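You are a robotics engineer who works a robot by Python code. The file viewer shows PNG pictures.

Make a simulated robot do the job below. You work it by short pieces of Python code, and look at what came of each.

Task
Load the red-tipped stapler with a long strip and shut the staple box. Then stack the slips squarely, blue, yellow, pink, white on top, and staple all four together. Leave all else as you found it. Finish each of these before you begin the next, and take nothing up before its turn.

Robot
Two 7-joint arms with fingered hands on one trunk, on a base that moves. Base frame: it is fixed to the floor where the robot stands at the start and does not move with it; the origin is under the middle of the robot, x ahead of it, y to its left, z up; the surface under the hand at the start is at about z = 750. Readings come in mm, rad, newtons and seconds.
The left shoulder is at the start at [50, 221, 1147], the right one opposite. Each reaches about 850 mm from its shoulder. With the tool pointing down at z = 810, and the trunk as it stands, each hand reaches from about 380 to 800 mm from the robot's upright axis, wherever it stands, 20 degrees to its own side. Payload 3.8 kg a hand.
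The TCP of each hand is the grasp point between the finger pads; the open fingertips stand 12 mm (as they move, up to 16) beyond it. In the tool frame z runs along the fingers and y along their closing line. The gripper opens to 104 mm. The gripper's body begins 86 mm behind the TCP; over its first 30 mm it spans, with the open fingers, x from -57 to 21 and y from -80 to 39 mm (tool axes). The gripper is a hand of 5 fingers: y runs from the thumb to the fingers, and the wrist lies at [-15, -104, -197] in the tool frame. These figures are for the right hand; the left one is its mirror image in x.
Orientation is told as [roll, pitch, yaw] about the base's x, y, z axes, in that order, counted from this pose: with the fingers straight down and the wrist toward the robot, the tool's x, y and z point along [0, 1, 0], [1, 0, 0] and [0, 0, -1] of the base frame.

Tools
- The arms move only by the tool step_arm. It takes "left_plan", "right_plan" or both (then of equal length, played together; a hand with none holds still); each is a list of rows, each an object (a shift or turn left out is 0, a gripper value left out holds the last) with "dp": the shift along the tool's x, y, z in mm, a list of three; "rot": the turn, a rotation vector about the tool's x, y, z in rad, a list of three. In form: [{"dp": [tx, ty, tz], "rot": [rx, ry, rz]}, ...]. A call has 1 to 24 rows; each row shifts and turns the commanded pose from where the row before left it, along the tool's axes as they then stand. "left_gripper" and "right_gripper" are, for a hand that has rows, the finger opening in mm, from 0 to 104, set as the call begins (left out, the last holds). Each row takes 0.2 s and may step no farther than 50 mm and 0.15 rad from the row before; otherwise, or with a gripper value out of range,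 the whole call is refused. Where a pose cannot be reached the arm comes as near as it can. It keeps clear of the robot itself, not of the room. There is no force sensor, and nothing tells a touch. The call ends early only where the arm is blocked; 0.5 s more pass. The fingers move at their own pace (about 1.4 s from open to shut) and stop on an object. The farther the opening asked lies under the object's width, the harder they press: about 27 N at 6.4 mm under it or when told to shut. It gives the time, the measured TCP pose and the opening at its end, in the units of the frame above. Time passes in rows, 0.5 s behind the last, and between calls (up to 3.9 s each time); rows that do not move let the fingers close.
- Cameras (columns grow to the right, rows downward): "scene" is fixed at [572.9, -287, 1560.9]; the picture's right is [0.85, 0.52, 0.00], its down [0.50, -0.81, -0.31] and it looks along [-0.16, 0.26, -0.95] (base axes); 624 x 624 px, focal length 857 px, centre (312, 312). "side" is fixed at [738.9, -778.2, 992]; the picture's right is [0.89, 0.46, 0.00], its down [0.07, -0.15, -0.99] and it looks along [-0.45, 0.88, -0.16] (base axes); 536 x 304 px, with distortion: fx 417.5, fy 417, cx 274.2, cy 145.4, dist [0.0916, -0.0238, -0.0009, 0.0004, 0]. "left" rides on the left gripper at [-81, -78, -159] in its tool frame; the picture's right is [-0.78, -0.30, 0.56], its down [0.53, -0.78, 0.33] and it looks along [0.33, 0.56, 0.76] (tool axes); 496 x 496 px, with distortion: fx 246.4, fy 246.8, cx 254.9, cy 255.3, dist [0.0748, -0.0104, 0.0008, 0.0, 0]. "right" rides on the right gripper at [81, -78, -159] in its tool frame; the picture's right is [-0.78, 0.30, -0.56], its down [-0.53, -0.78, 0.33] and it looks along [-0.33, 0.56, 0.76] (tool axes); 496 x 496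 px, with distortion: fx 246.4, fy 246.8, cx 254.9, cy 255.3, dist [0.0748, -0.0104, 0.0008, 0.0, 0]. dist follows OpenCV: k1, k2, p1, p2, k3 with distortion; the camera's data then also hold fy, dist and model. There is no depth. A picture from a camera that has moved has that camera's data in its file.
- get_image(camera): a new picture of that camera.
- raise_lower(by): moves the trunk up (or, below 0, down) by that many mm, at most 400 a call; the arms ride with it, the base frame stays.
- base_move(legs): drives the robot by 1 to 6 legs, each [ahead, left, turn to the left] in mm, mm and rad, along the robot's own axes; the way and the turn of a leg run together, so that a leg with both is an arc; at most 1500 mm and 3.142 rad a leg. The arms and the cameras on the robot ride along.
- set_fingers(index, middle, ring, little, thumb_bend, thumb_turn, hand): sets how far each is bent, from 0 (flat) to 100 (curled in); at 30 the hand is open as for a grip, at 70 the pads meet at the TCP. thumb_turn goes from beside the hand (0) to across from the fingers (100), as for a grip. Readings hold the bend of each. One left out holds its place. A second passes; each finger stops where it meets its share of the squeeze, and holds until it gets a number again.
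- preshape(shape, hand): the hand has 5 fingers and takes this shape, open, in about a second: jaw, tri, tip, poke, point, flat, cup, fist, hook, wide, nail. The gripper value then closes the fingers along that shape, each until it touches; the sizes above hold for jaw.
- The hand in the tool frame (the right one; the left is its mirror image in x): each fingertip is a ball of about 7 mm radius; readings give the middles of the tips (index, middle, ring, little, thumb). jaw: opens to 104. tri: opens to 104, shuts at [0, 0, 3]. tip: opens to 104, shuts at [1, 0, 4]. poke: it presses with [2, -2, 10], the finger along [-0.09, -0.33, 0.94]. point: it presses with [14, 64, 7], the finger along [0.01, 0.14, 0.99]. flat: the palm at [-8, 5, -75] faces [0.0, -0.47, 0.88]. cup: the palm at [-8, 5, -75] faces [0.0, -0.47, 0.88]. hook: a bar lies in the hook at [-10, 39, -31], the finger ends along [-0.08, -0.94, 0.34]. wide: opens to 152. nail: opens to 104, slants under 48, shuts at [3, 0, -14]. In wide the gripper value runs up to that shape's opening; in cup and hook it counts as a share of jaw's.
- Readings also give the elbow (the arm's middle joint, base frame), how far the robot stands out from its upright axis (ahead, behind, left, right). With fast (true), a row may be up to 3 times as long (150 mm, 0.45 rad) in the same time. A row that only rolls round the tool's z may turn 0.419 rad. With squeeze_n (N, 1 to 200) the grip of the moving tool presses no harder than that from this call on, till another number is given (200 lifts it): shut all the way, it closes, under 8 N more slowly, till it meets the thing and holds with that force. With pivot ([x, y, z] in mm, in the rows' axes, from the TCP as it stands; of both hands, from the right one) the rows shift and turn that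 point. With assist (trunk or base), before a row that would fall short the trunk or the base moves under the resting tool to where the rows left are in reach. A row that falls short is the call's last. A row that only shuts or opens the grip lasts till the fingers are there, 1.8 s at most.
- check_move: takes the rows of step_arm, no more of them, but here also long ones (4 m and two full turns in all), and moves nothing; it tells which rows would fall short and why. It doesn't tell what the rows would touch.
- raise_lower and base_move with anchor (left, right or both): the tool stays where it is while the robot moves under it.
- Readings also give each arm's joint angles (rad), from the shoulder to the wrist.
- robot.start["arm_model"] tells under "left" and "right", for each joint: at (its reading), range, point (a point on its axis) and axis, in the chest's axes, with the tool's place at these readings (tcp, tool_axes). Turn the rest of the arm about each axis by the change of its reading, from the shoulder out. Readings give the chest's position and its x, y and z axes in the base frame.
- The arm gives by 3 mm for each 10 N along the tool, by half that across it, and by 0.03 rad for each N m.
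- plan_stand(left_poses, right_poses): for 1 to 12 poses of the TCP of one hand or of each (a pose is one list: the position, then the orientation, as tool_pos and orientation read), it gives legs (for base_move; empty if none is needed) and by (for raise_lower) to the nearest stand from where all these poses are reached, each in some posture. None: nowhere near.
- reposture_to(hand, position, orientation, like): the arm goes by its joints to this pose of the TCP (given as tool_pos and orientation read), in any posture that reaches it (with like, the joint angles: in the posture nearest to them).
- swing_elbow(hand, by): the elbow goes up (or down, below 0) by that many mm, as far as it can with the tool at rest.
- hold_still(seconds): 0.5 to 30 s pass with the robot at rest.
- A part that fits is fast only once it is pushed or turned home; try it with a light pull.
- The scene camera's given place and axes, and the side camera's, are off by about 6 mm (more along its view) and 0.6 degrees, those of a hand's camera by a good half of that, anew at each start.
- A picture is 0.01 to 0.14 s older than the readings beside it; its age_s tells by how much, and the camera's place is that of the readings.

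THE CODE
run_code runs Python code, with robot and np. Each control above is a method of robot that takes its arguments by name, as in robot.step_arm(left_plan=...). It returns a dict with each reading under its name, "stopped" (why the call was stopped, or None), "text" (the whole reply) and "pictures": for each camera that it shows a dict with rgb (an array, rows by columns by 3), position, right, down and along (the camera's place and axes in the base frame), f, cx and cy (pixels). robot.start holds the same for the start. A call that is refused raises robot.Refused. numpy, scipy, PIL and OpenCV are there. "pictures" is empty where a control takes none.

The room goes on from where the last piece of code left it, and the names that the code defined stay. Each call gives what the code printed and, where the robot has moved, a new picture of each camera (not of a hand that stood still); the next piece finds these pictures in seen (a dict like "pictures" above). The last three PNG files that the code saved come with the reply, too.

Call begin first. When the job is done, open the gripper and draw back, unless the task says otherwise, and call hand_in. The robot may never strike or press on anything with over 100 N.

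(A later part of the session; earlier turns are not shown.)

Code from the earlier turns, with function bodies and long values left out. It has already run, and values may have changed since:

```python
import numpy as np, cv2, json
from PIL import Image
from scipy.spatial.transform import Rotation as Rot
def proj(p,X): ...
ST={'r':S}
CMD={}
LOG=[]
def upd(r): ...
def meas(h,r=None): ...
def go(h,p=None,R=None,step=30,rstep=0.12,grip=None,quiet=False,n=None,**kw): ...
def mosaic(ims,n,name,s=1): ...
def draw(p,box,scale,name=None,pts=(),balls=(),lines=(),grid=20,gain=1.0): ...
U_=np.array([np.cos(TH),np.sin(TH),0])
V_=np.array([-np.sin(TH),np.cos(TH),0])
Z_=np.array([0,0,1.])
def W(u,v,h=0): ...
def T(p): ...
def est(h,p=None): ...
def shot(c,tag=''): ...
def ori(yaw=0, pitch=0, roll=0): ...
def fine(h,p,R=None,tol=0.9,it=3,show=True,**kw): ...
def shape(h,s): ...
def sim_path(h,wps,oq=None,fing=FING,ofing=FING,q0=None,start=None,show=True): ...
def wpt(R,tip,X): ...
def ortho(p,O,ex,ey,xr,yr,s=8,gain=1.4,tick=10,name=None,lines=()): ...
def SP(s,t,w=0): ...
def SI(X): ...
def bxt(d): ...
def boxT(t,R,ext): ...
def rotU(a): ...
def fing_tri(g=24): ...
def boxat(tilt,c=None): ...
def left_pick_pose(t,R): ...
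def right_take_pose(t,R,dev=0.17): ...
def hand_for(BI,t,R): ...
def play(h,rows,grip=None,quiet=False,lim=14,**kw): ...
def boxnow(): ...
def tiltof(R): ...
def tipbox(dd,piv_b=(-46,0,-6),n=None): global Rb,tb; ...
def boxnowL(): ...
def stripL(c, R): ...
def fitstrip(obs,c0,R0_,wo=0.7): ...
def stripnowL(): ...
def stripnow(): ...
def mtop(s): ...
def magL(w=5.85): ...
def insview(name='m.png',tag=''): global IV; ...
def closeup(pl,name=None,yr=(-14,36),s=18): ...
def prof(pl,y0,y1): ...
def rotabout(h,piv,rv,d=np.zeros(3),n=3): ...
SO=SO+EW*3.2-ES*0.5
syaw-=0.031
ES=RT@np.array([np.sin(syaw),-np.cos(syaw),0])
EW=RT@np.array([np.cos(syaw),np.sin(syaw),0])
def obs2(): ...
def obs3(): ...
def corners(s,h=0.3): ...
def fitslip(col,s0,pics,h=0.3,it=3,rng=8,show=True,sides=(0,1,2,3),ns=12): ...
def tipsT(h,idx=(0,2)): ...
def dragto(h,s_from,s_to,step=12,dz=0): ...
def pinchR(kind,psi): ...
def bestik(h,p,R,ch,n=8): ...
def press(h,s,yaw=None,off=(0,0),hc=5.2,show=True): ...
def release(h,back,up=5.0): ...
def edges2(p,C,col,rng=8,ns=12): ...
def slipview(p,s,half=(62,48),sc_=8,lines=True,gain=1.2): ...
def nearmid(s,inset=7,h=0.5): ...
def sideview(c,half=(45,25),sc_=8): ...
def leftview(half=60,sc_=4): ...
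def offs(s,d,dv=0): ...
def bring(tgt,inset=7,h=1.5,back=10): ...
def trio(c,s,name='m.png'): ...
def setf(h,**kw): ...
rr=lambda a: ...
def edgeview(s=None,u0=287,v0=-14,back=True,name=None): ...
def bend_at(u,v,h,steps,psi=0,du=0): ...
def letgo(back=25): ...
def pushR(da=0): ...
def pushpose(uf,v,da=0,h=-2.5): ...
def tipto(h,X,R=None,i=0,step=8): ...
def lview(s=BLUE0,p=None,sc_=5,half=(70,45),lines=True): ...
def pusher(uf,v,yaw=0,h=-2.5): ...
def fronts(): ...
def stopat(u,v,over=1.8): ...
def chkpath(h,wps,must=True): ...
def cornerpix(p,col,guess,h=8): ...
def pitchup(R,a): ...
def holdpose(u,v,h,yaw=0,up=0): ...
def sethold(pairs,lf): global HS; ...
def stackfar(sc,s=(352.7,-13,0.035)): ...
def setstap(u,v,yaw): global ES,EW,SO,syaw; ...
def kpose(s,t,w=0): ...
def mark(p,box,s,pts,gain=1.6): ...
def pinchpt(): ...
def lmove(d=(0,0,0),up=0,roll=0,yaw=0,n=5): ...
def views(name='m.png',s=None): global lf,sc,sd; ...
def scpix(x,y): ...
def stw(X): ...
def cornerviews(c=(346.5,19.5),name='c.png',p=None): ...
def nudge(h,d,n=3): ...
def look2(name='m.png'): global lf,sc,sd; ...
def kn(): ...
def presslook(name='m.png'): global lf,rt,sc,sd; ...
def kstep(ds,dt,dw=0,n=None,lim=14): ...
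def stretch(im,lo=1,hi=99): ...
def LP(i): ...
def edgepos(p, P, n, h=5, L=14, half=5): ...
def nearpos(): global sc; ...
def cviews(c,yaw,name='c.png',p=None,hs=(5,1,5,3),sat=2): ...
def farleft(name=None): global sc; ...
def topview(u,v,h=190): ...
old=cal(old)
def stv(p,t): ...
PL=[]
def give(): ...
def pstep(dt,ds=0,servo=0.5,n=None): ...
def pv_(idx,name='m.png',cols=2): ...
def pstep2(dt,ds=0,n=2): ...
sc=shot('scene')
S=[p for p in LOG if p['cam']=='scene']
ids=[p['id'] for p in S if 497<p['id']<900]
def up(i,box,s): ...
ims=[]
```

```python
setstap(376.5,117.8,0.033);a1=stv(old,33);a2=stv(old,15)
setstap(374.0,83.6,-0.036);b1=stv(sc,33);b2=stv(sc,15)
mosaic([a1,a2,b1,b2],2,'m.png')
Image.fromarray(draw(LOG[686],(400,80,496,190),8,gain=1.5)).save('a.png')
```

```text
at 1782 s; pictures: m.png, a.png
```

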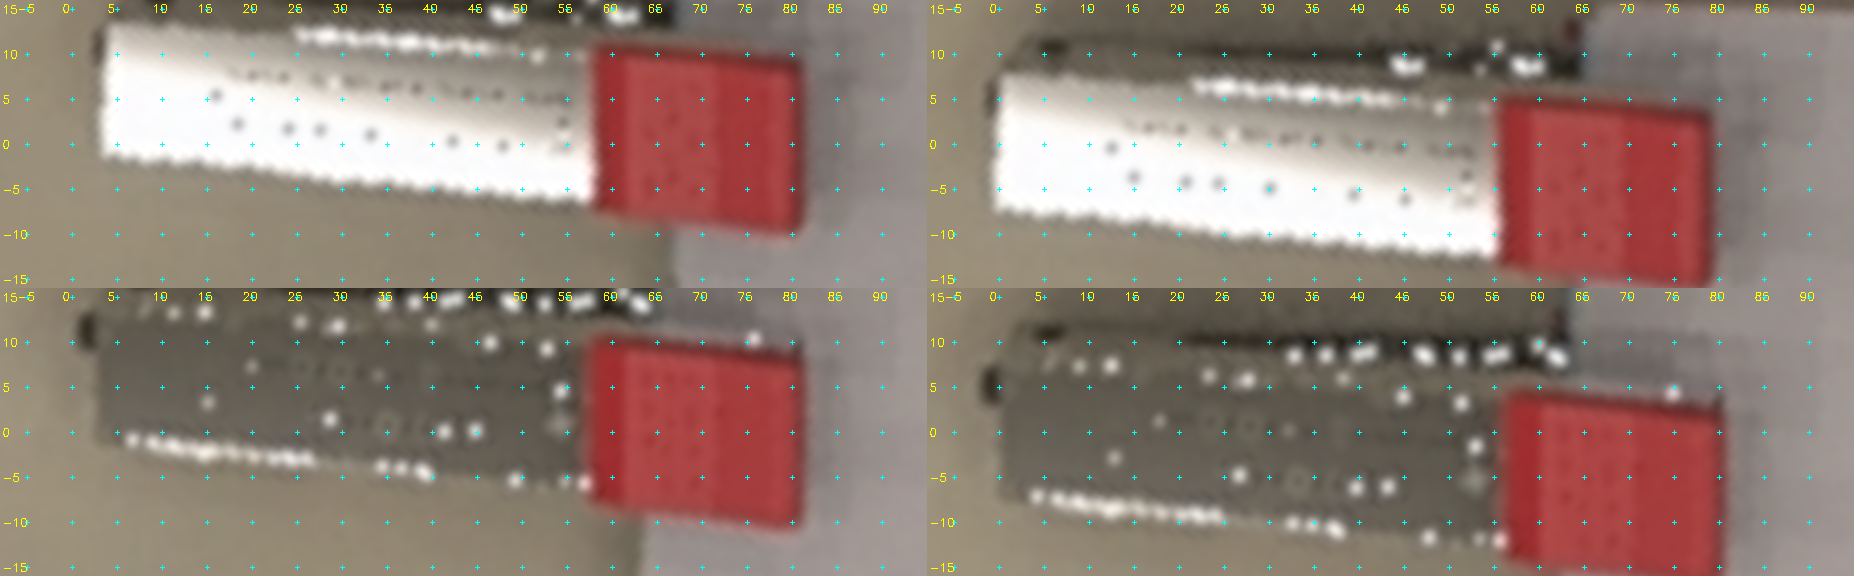

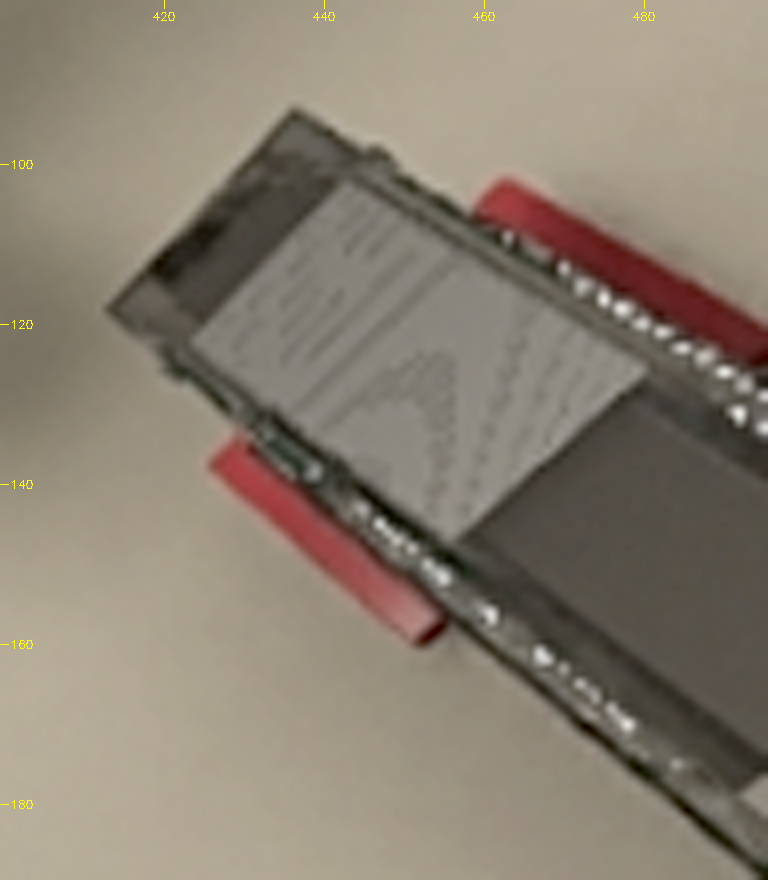

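```python
setstap(373.6,83.6,-0.040);RK=ori(np.pi/2+syaw)
go('left',W(262,11,4),quiet=True,step=8)
assert ST['r']['right_fingertips'][4][2]<-45
wps=[(kpose(190,120),RK),(kpose(69,75),RK),(kpose(69,52),RK),(kpose(71,0),RK)]
chkpath('right',wps)
go('right',*wps[0],quiet=True,step=25);go('right',*wps[1],quiet=True,step=20);fine('right',kpose(69,54,-0.5),RK,step=8)
n0=len(PL)
g0=[pstep(-2,servo=0)[1] for k in range(4)];G0=np.mean(g0,0);print('G0',G0)
k_=kn();pstep(-9,float(np.clip(70-k_[0],-2,3)),servo=0,n=4)
pstep(-14,1.2,servo=0,n=3)
for k in range(5):
    k_,g=pstep2(-3.2,0)
    if g[1]-G0[1]>16 or abs(g[0])>5.5: break
pv_([n0+4,n0+5,len(PL)-2,len(PL)-1]);sd=shot('side');Image.fromarray(draw(sd,(205,165,285,215),12,gain=1.3)).save('a.png')
```

```text
6 every row is in reach
right at [359.282  -6.719  24.061] err [-0.208 -0.311  0.361] 0.005 k 2 gap 44.5 q [ 1.3   0.39 -1.48  1.28  1.69 -0.9  -0.81]
23 knuckle [68.9 52.3  0.6] give [0.5 0.7 1. ] mid [-8.9, -6.6, -57.6] stop None
24 knuckle [69.4 51.3  0.9] give [0.8 1.7 1.4] mid [-8.9, -6.6, -57.6] stop None
25 knuckle [70.3 48.7  0.6] give [1.8 1.1 0.7] mid [-8.9, -6.6, -57.6] stop None
26 knuckle [70.  46.7  0.6] give [1.1 0.7 0.3] mid [-8.9, -6.6, -57.6] stop None
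G0 [1.069 1.05  0.866]
27 knuckle [69.1 38.8  0.5] give [-0.1  2.1  0.9] mid [-10.0, -8.8, -56.5] stop None
28 knuckle [69.5 31.   0.7] give [-1.2  8.   0.6] mid [-10.7, -8.7, -56.8] stop None
29 knuckle [68.6 30.1  0.1] give [-2.1  9.6  1.1] mid [-9.2, -6.6, -56.7] stop None
30 knuckle [68.6 29.5  0. ] give [-1.4 12.3  0.4] mid [-6.5, -4.6, -58.7] stop None
31 knuckle [68.7 28.7 -0.2] give [-1.4 14.7 -0.5] mid [-8.5, -4.2, -59.5] stop None
32 knuckle [68.  28.7  2. ] give [-2.4 17.7  3.1] mid [-9.3, -3.1, -57.1] stop None
at 1797 s; pictures: scene, right, left, side, m.png, a.png
```

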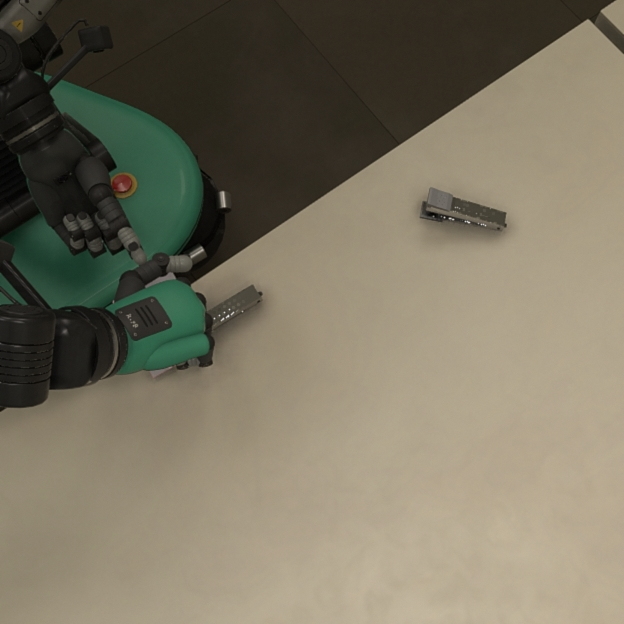

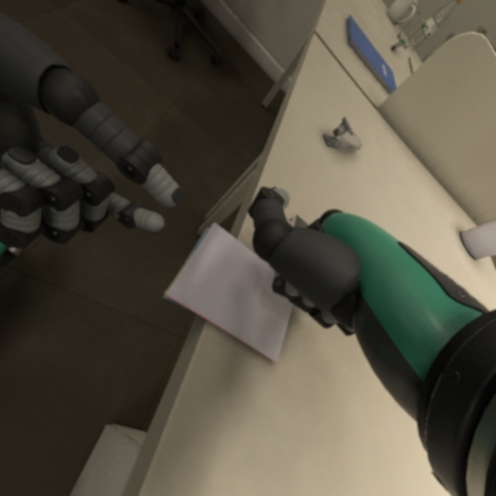

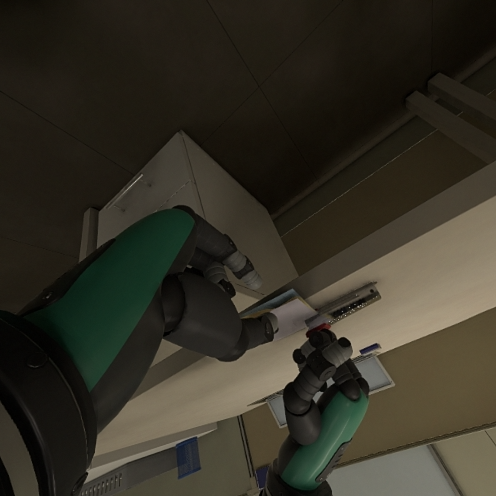

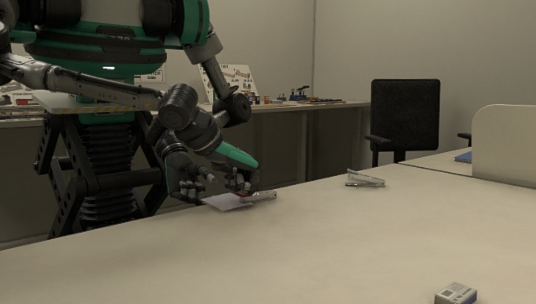

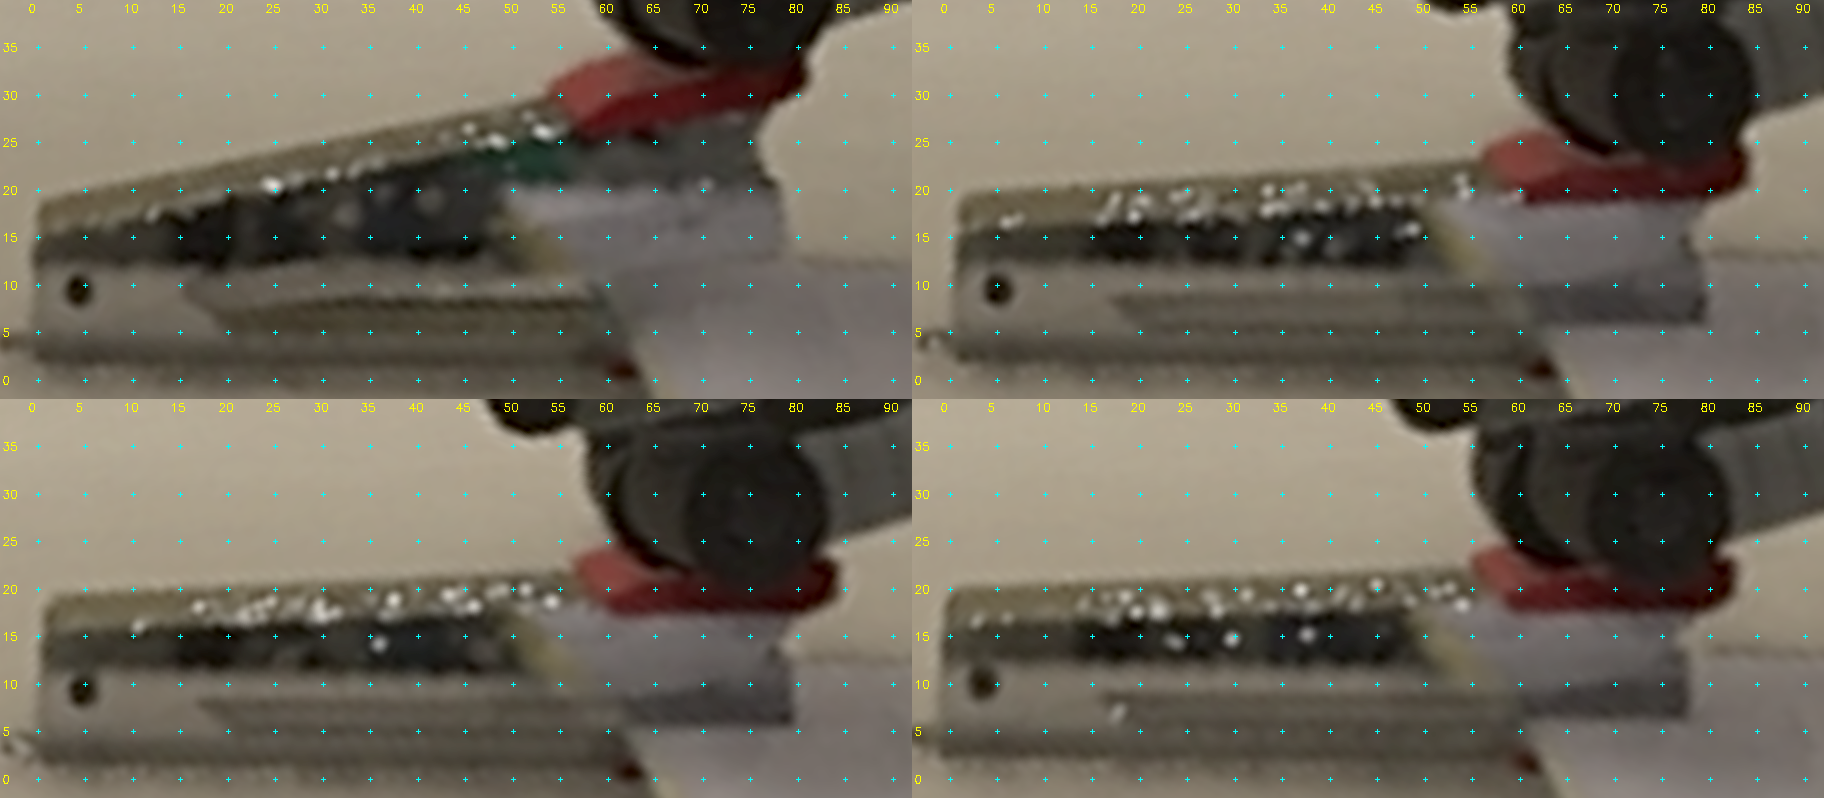

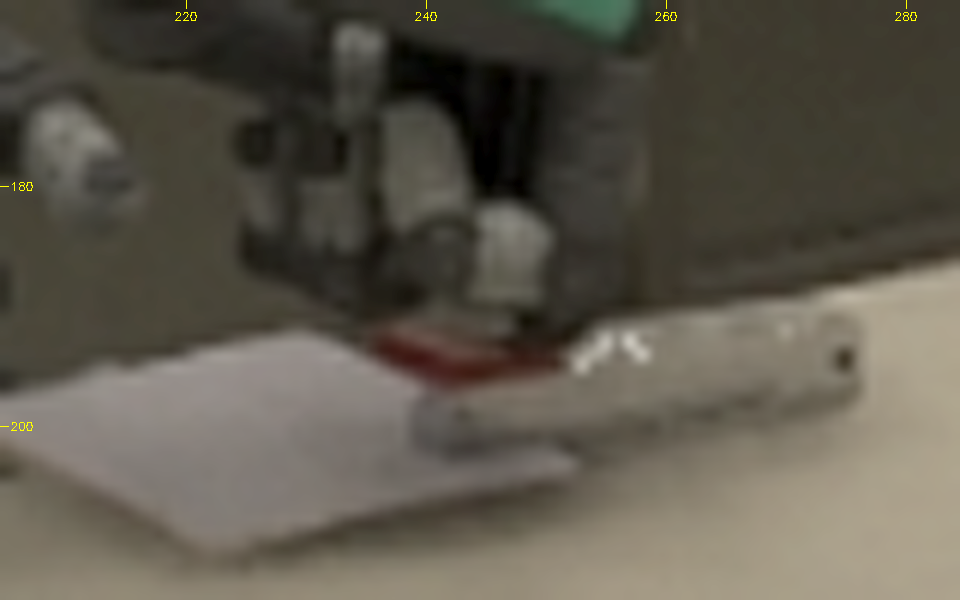

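```python
go('right',CMD['right'][0]+Z_*50-ES*3,quiet=True,n=2,lim=30)
go('right',CMD['right'][0]+Z_*25,quiet=True,step=15);go('right',kpose(230,150),RK,quiet=True,step=25)
sc=shot('scene')
Image.fromarray(ortho(sc,W(345,0,4),-V_,U_,(-100,65),(-60,60),s=5,gain=1.1,tick=10)).save('a.png')
shape('right','flat');upd(robot.hold_still(seconds=2.0));print(ST['r']['right_fingertips'],ST['r']['right_bend'])
PM=np.array([-8,5,-75.]);PN=np.array([0,-0.47,0.88]);PN/=np.linalg.norm(PN)
def palmR(yaw,up=0.0): return ori(yaw)@Rot.from_rotvec([-(0.4906+up),0,0]).as_matrix()
print((palmR(np.pi/2)@PN).round(2))
for yaw in(np.pi/2,np.pi/4,0):
    R=palmR(yaw);wps=[(wpt(R,PM,SP(200,170,0)),R),(wpt(R,PM,SP(80,90,0)),R),(wpt(R,PM,SP(80,0,0)),R)]
    print(yaw);sim_path('right',wps);chkpath('right',wps,must=False)
```

```text
[[12.1, 93.4, -20.8], [-10.3, 105.9, -19.0], [-33.4, 97.2, -24.4], [-54.3, 75.0, -34.9], [39.7, 57.1, -47.0]] [1.0, 0.0, 0.0, 0.0, 70.0, 0.0]
[ 0.  0. -1.]
1.5707963267948966
  leg: ikerr 0.0 0.000 margin 0.81 clear 140 h 89 [ 0.95  0.67 -0.94  1.43  2.05 -1.05 -1.3 ]
  leg: ikerr 0.0 0.000 margin 0.65 clear 75 h 9 [ 0.85  0.25 -0.85  1.12  1.75 -1.01 -1.36]
  leg: ikerr 0.0 0.000 margin 0.45 clear 68 h -81 [ 0.82  0.05 -0.73  0.69  1.74 -1.06 -1.71]
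7 every row is in reach
0.7853981633974483
  leg: ikerr 0.0 0.000 margin 0.60 clear 152 h 89 [ 0.82  0.86 -1.03  1.91  0.74 -0.44  0.29]
  leg: ikerr 0.0 0.000 margin 0.65 clear 48 h 9 [ 0.69  0.41 -1.02  1.59  0.38 -0.46  0.32]
  leg: ikerr 0.0 0.000 margin 0.71 clear -11 h -81 [ 0.64  0.31 -1.06  1.3   0.35 -0.21  0.27]
8 every row is in reach
0
  leg: ikerr 0.0 0.000 margin 0.47 clear 126 h 89 [ 0.64  0.54 -0.96  1.99 -0.27 -1.23  1.14]
  leg: ikerr 0.0 0.000 margin 0.53 clear 35 h 9 [ 0.6   0.13 -1.04  1.53 -0.58 -1.14  1.24]
  leg: ikerr 0.0 0.000 margin 0.46 clear -47 h -81 [ 0.55  0.06 -1.06  1.24 -0.76 -0.95  1.46]
11 right hand would fall short: row 11 (row 11: the arm would meet the other arm; short by 33.0 mm and 0.0 rad; the last pose is in reach with the trunk moved by -50.0 mm; with assist the robot looks for a place from which the rows are in reach)
at 1804 s; pictures: scene, right, left, side, a.png
```

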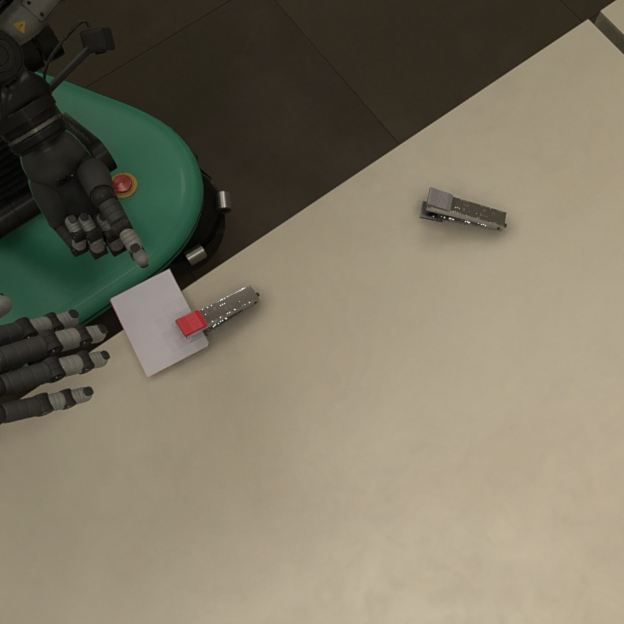

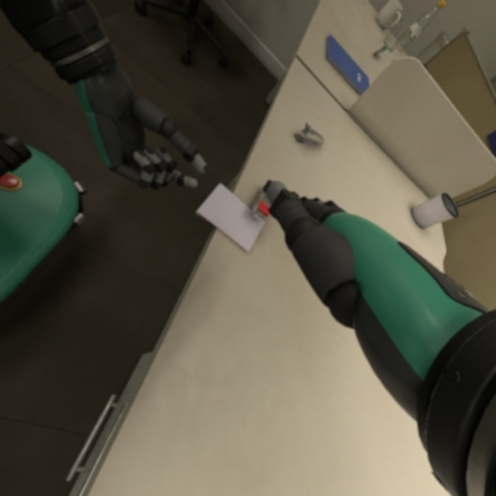

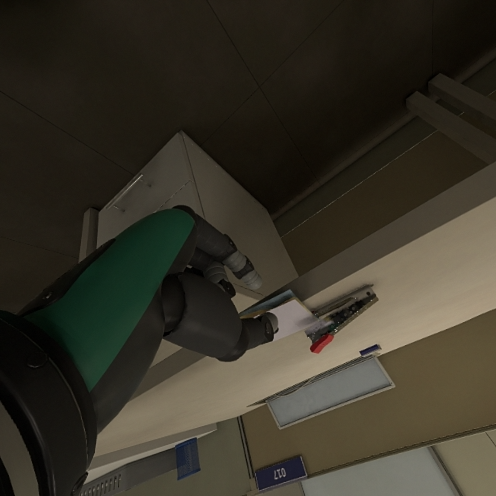

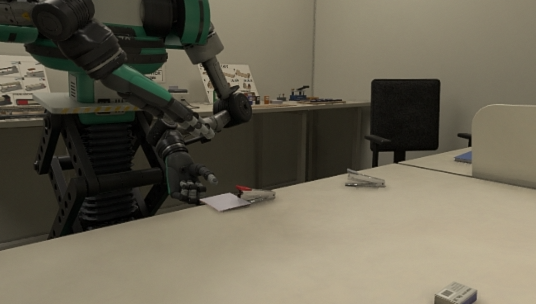

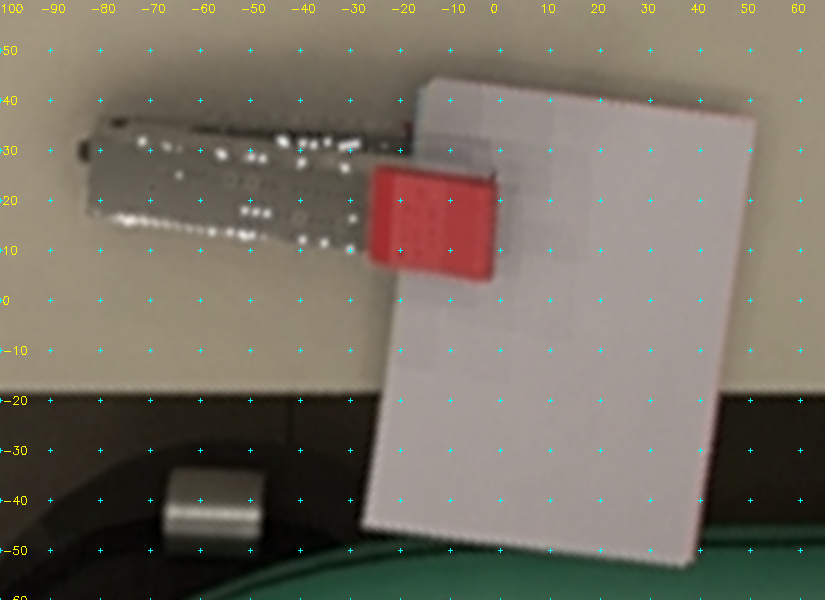

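```python
setstap(372.6,80.8,-0.042);RP=palmR(np.pi/2+syaw)
wps=[(wpt(RP,PM,SP(200,170,0)),RP),(wpt(RP,PM,SP(80,85,0)),RP)];chkpath('right',wps)
for p_,R_ in wps: go('right',p_,R_,quiet=True,step=20)
lf=shot('left');sd=shot('side');t,R=est('right');X=t+R@PM;print(T(X),T(lf['position']))
a=ortho(lf,X,ES,Z_,(-120,110),(-40,70),s=8,gain=1.7,tick=10)
b=ortho(sd,X,ES,Z_,(-120,110),(-40,70),s=8,gain=1.7,tick=10)
mosaic([a],1,'m.png');mosaic([b],1,'a.png')
```

```text
5 every row is in reach
[369.01   -1.797  84.983] [104.949  91.175  83.661]
at 1808 s; pictures: scene, right, left, side, m.png, a.png
```

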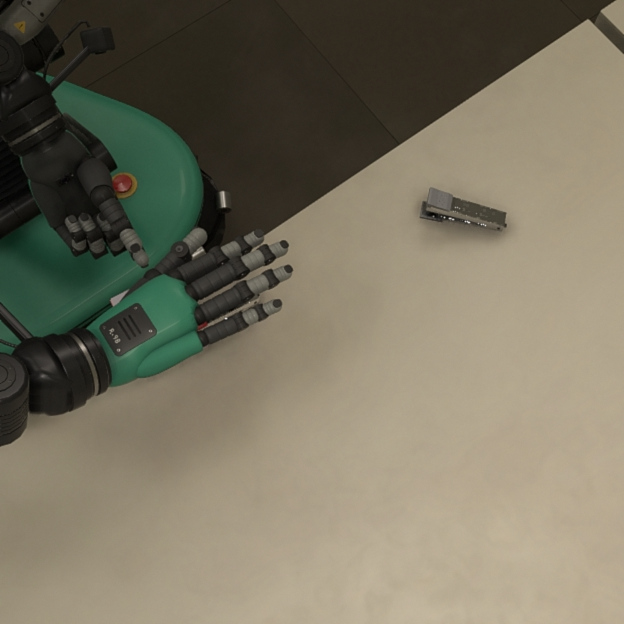

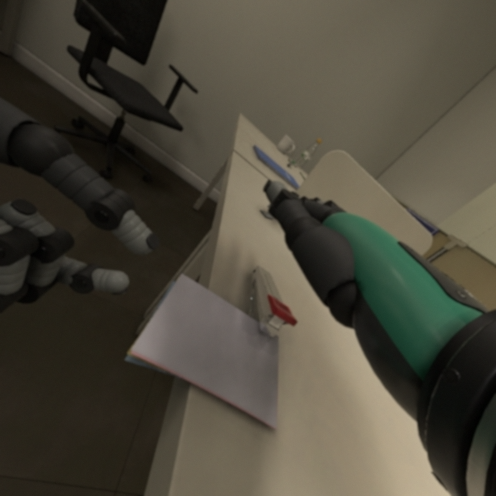

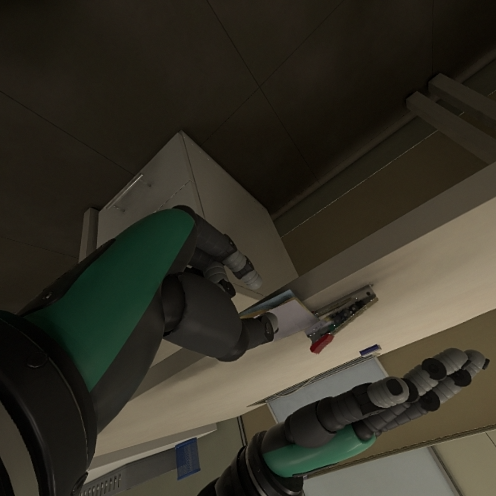

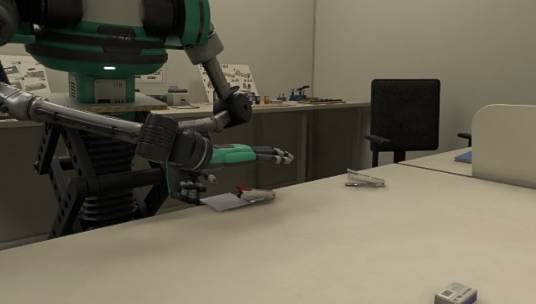

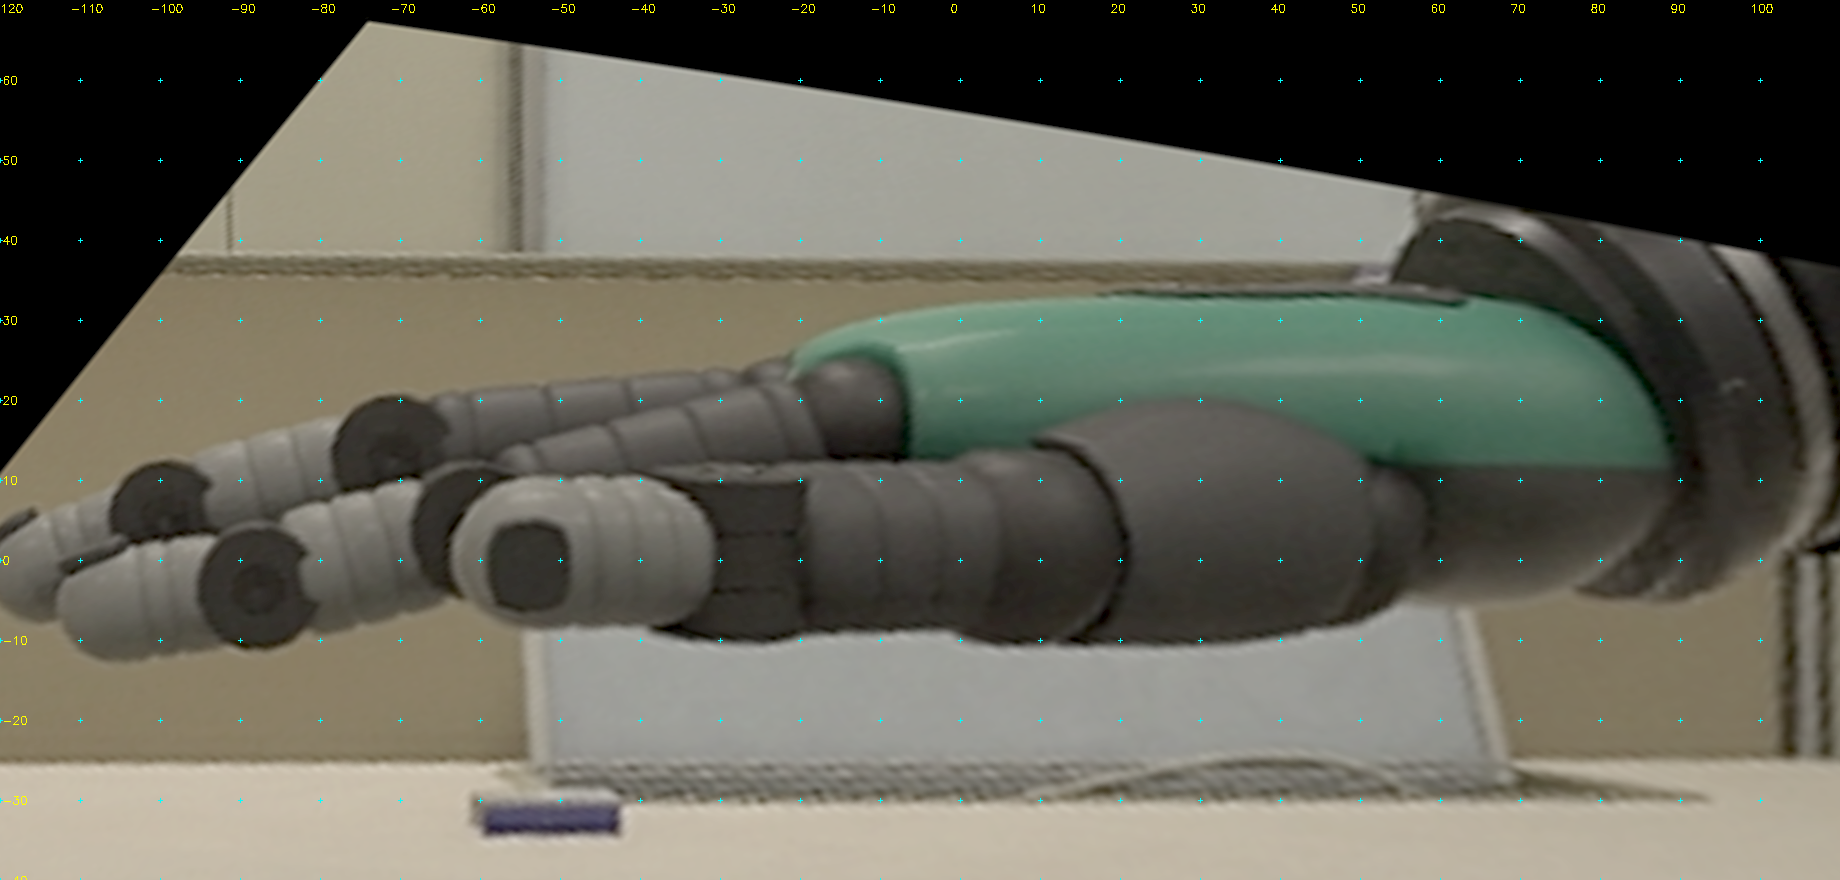

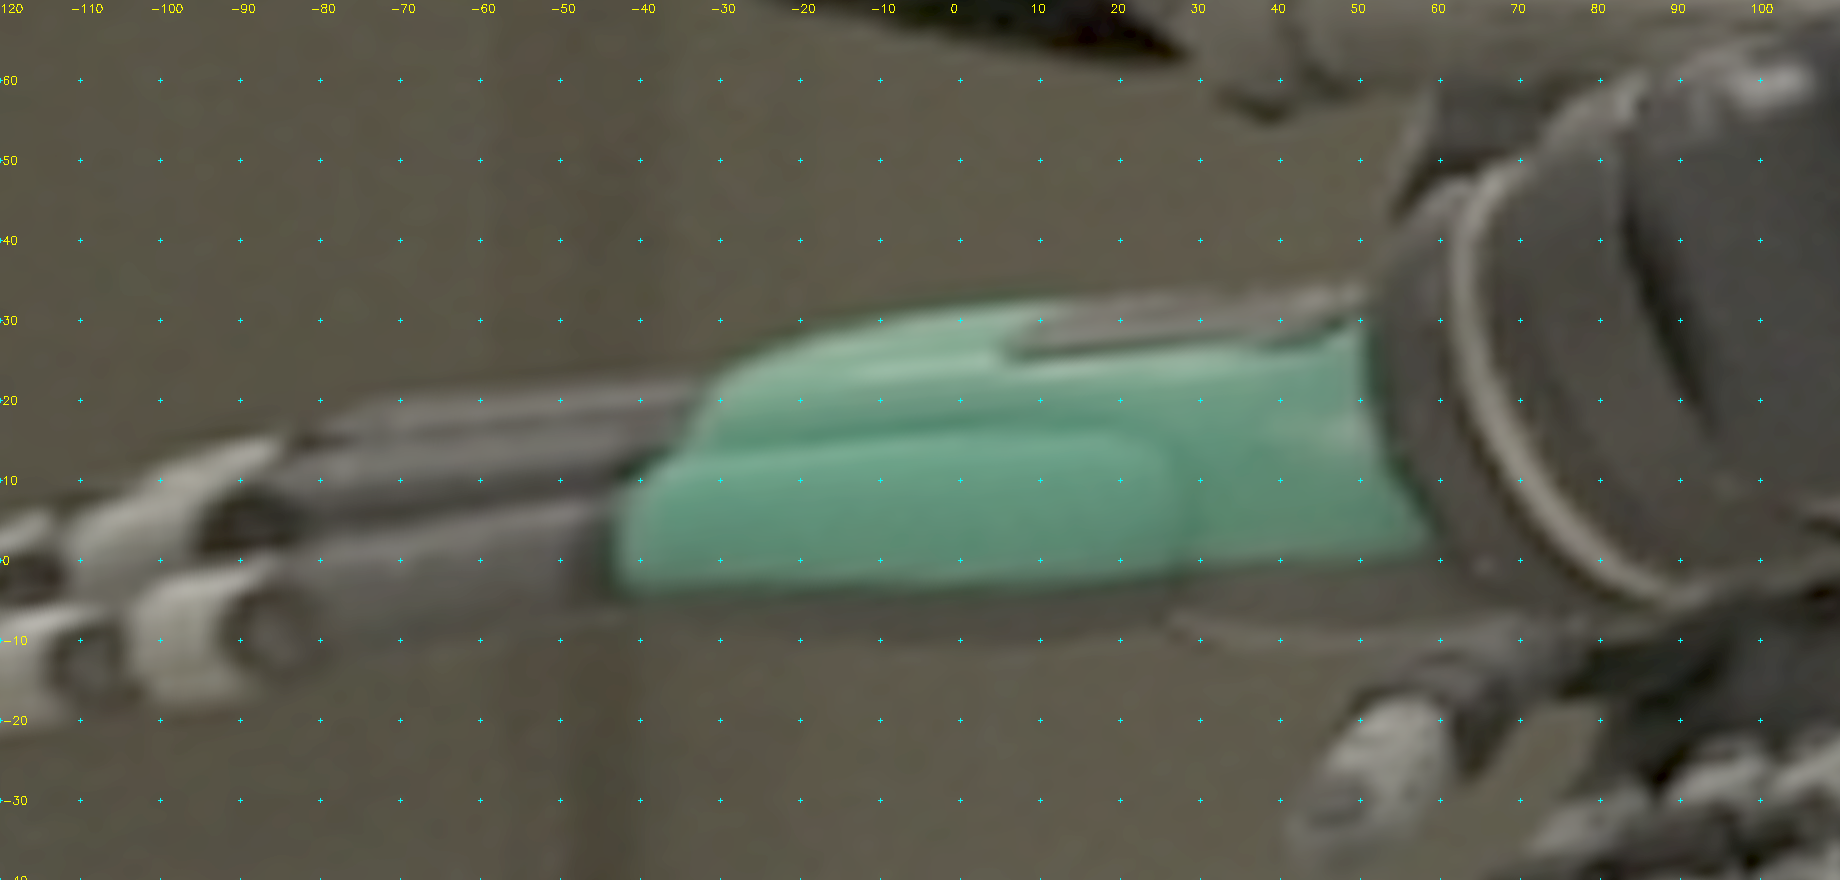

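```python
go('left',W(232,45,4),quiet=True,step=15)
for k in range(3): tp=setf('right',thumb_bend=48,thumb_turn=0)
print(tp, 'depth under palm',((tp-PM)@PN).round(1))
RP=palmR(np.pi/2+syaw,0.04)
def pm():
    t,R=est('right');X=t+R@PM-SO;return np.array([X@ES,X@Z_,X@EW]).round(1)
def pgive():
    t,R=meas('right');e=t+R@PM-(CMD['right'][0]+CMD['right'][1]@PM);rv=Rot.from_matrix(R@CMD['right'][1].T).as_rotvec()
    return np.array([e@ES,e@Z_,e@EW]),np.array([rv@ES,rv@Z_,rv@EW])
wps=[(wpt(RP,PM,SP(78,48,0)),RP),(wpt(RP,PM,SP(82,-2,0)),RP)];chkpath('right',wps)
fine('right',*wps[0],step=8);print(pm(),pgive())
lf=shot('left');rt=shot('right');sd=shot('side')
a=ortho(lf,SP(0,0,0),ES,Z_,(-40,170),(-15,85),s=9,gain=1.6,tick=10);mosaic([a],1,'m.png')
c=proj(rt,SP(78,15,0)).ravel();mosaic([draw(rt,(c[0]-70,c[1]-70,c[0]+70,c[1]+70),6,gain=1.4),draw(sd,(190,150,290,220),10,gain=1.4)],2,'a.png')
```

```text
[[ 12.1  93.4 -20.8]
 [-10.3 105.9 -19. ]
 [-33.4  97.2 -24.4]
 [-55.2  75.6 -36.1]
 [102.4  -6.4 -74.5]] depth under palm [6.2 1.9 1.2 1.1 5.8]
2 every row is in reach
right at [362.55   36.398 -20.27 ] err [-0.195 -0.419 -1.052] 0.005 k 3 gap 129.7 q [ 0.96  0.29 -1.19  0.98  2.2  -0.82 -1.61]
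[78.5 47.  -0.5] (array([ 0.018, -1.062, -0.263]), array([ 0.004, -0.004,  0.   ]))
at 1816 s; pictures: scene, right, left, side, m.png, a.png
```

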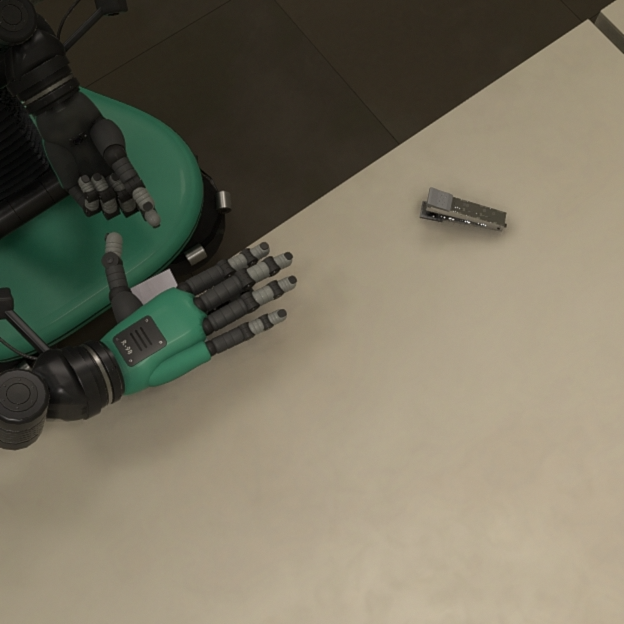

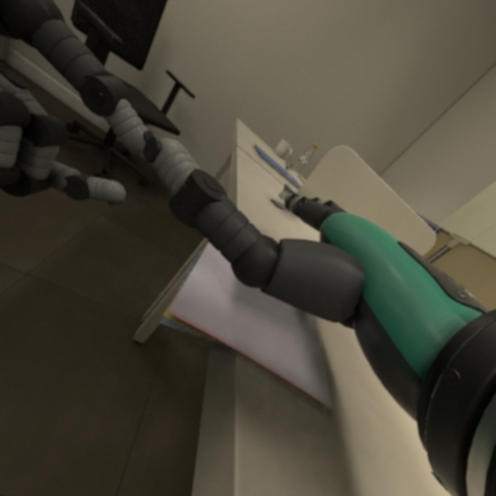

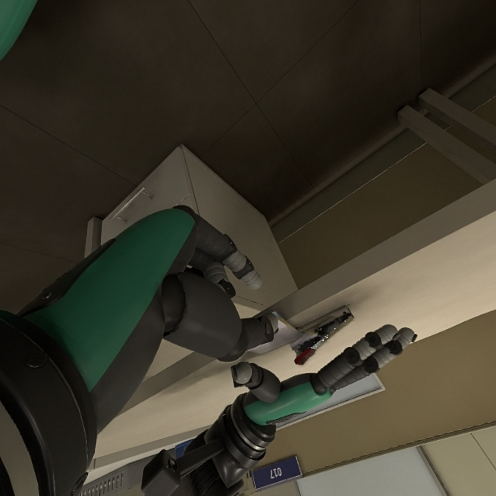

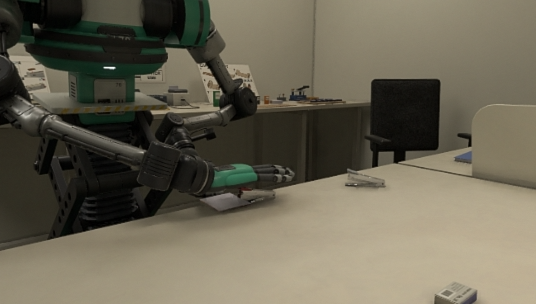

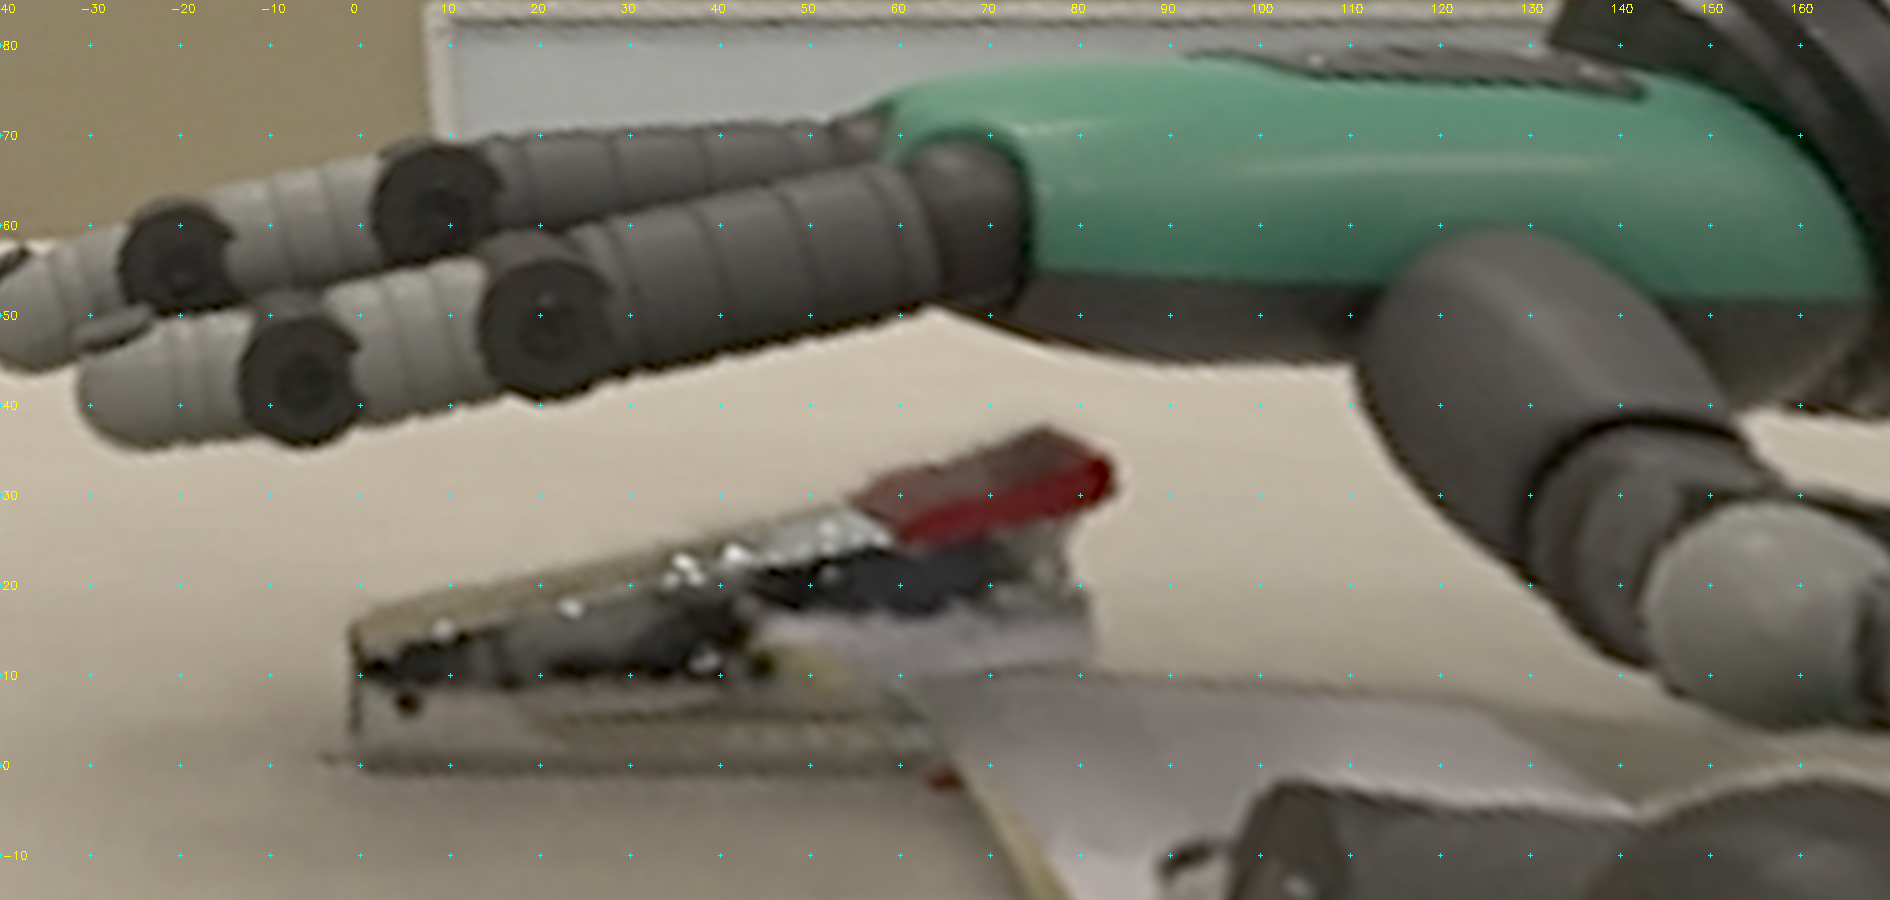

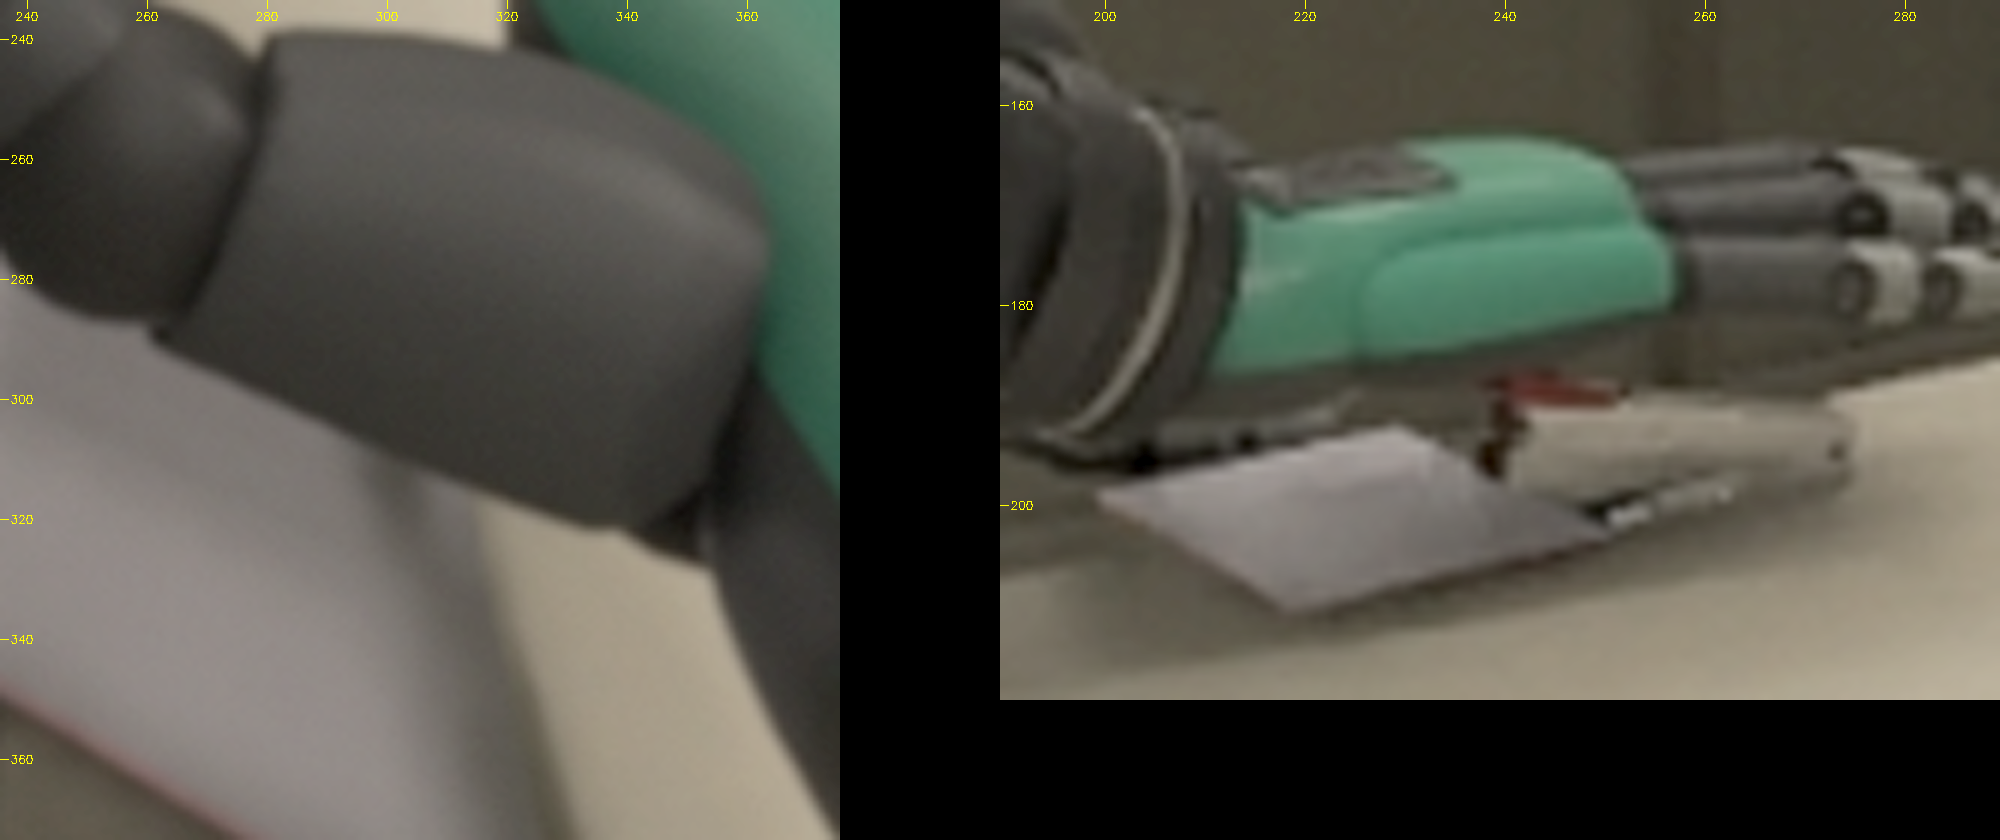

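```python
RP=Rot.from_rotvec(ES*0.05).as_matrix()@palmR(np.pi/2+syaw,0.04)
tp=np.array(ST['r']['right_fingertips']);print('thumb above palm',((tp[4]-PM)@RP.T)[2].round(1),'(was',((tp[4]-PM)@palmR(np.pi/2+syaw,0.04).T)[2].round(1),')')
if ((tp[4]-PM)@RP.T)[2]<((tp[4]-PM)@palmR(np.pi/2+syaw,0.04).T)[2]: RP=Rot.from_rotvec(-ES*0.05).as_matrix()@palmR(np.pi/2+syaw,0.04);print('flipped',((tp[4]-PM)@RP.T)[2].round(1))
fine('right',wpt(RP,PM,SP(69,49,0)),RP,step=5)
def qstep(dt,ds=0,dw=0,n=2):
    go('right',CMD['right'][0]+ES*ds+Z_*dt+EW*dw,quiet=True,n=n,lim=30)
    PL.append(shot('left'));g,rv=pgive();k=pm()
    print(len(PL)-1,'palm',k,'give',g.round(1),'rot',rv.round(3),'stop',ST['r']['stopped']);return k,g,rv
def qv(idx,name='m.png',cols=2): mosaic([ortho(PL[i],SP(0,0,-8),ES,Z_,(-8,112),(-4,46),s=7.8,gain=1.7,tick=5*2) for i in idx],cols,name)
n0=len(PL)
Q0=np.mean([qstep(-2)[1] for k in range(3)],0);print('Q0',Q0)
qstep(-5,0,n=3);qstep(-5,1.4,n=3);qstep(-5,1.4,n=3)
qv([n0+2,n0+3,n0+4,n0+5]);rt=shot('right');sd=shot('side')
mosaic([draw(rt,(140,230,360,430),4,gain=1.5),draw(sd,(190,160,290,220),10,gain=1.4)],2,'a.png')
```

```text
thumb above palm -11.7 (was -6.2 )
flipped -0.7
right at [359.945  46.052 -17.79 ] err [ 0.169  0.103 -0.056] 0.004 k 2 gap 129.7 q [ 0.97  0.26 -1.2   0.95  2.2  -0.83 -1.56]
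33 palm [68.3 47.4 -0.8] give [-0.5 -0.3 -1. ] rot [-0.     0.    -0.004] stop None
34 palm [69.7 45.7 -1. ] give [ 0.6  0.6 -1. ] rot [ 0.002 -0.001 -0.004] stop None
35 palm [69.2 43.2 -2.2] give [ 0.2 -0.3 -2.3] rot [ 0.002 -0.001 -0.004] stop None
Q0 [ 0.117 -0.024 -1.426]
36 palm [68.6 37.5 -0.9] give [ 0.2 -0.1 -0.9] rot [ 0.002 -0.001 -0.004] stop None
37 palm [69.3 33.  -1.7] give [-1.  -0.3 -1.6] rot [ 0.002 -0.001 -0.004] stop None
38 palm [70.5 28.3 -1.2] give [-0.6  1.4 -1.7] rot [ 0.002 -0.001 -0.005] stop None
at 1823 s; pictures: scene, right, left, side, m.png, a.png
```

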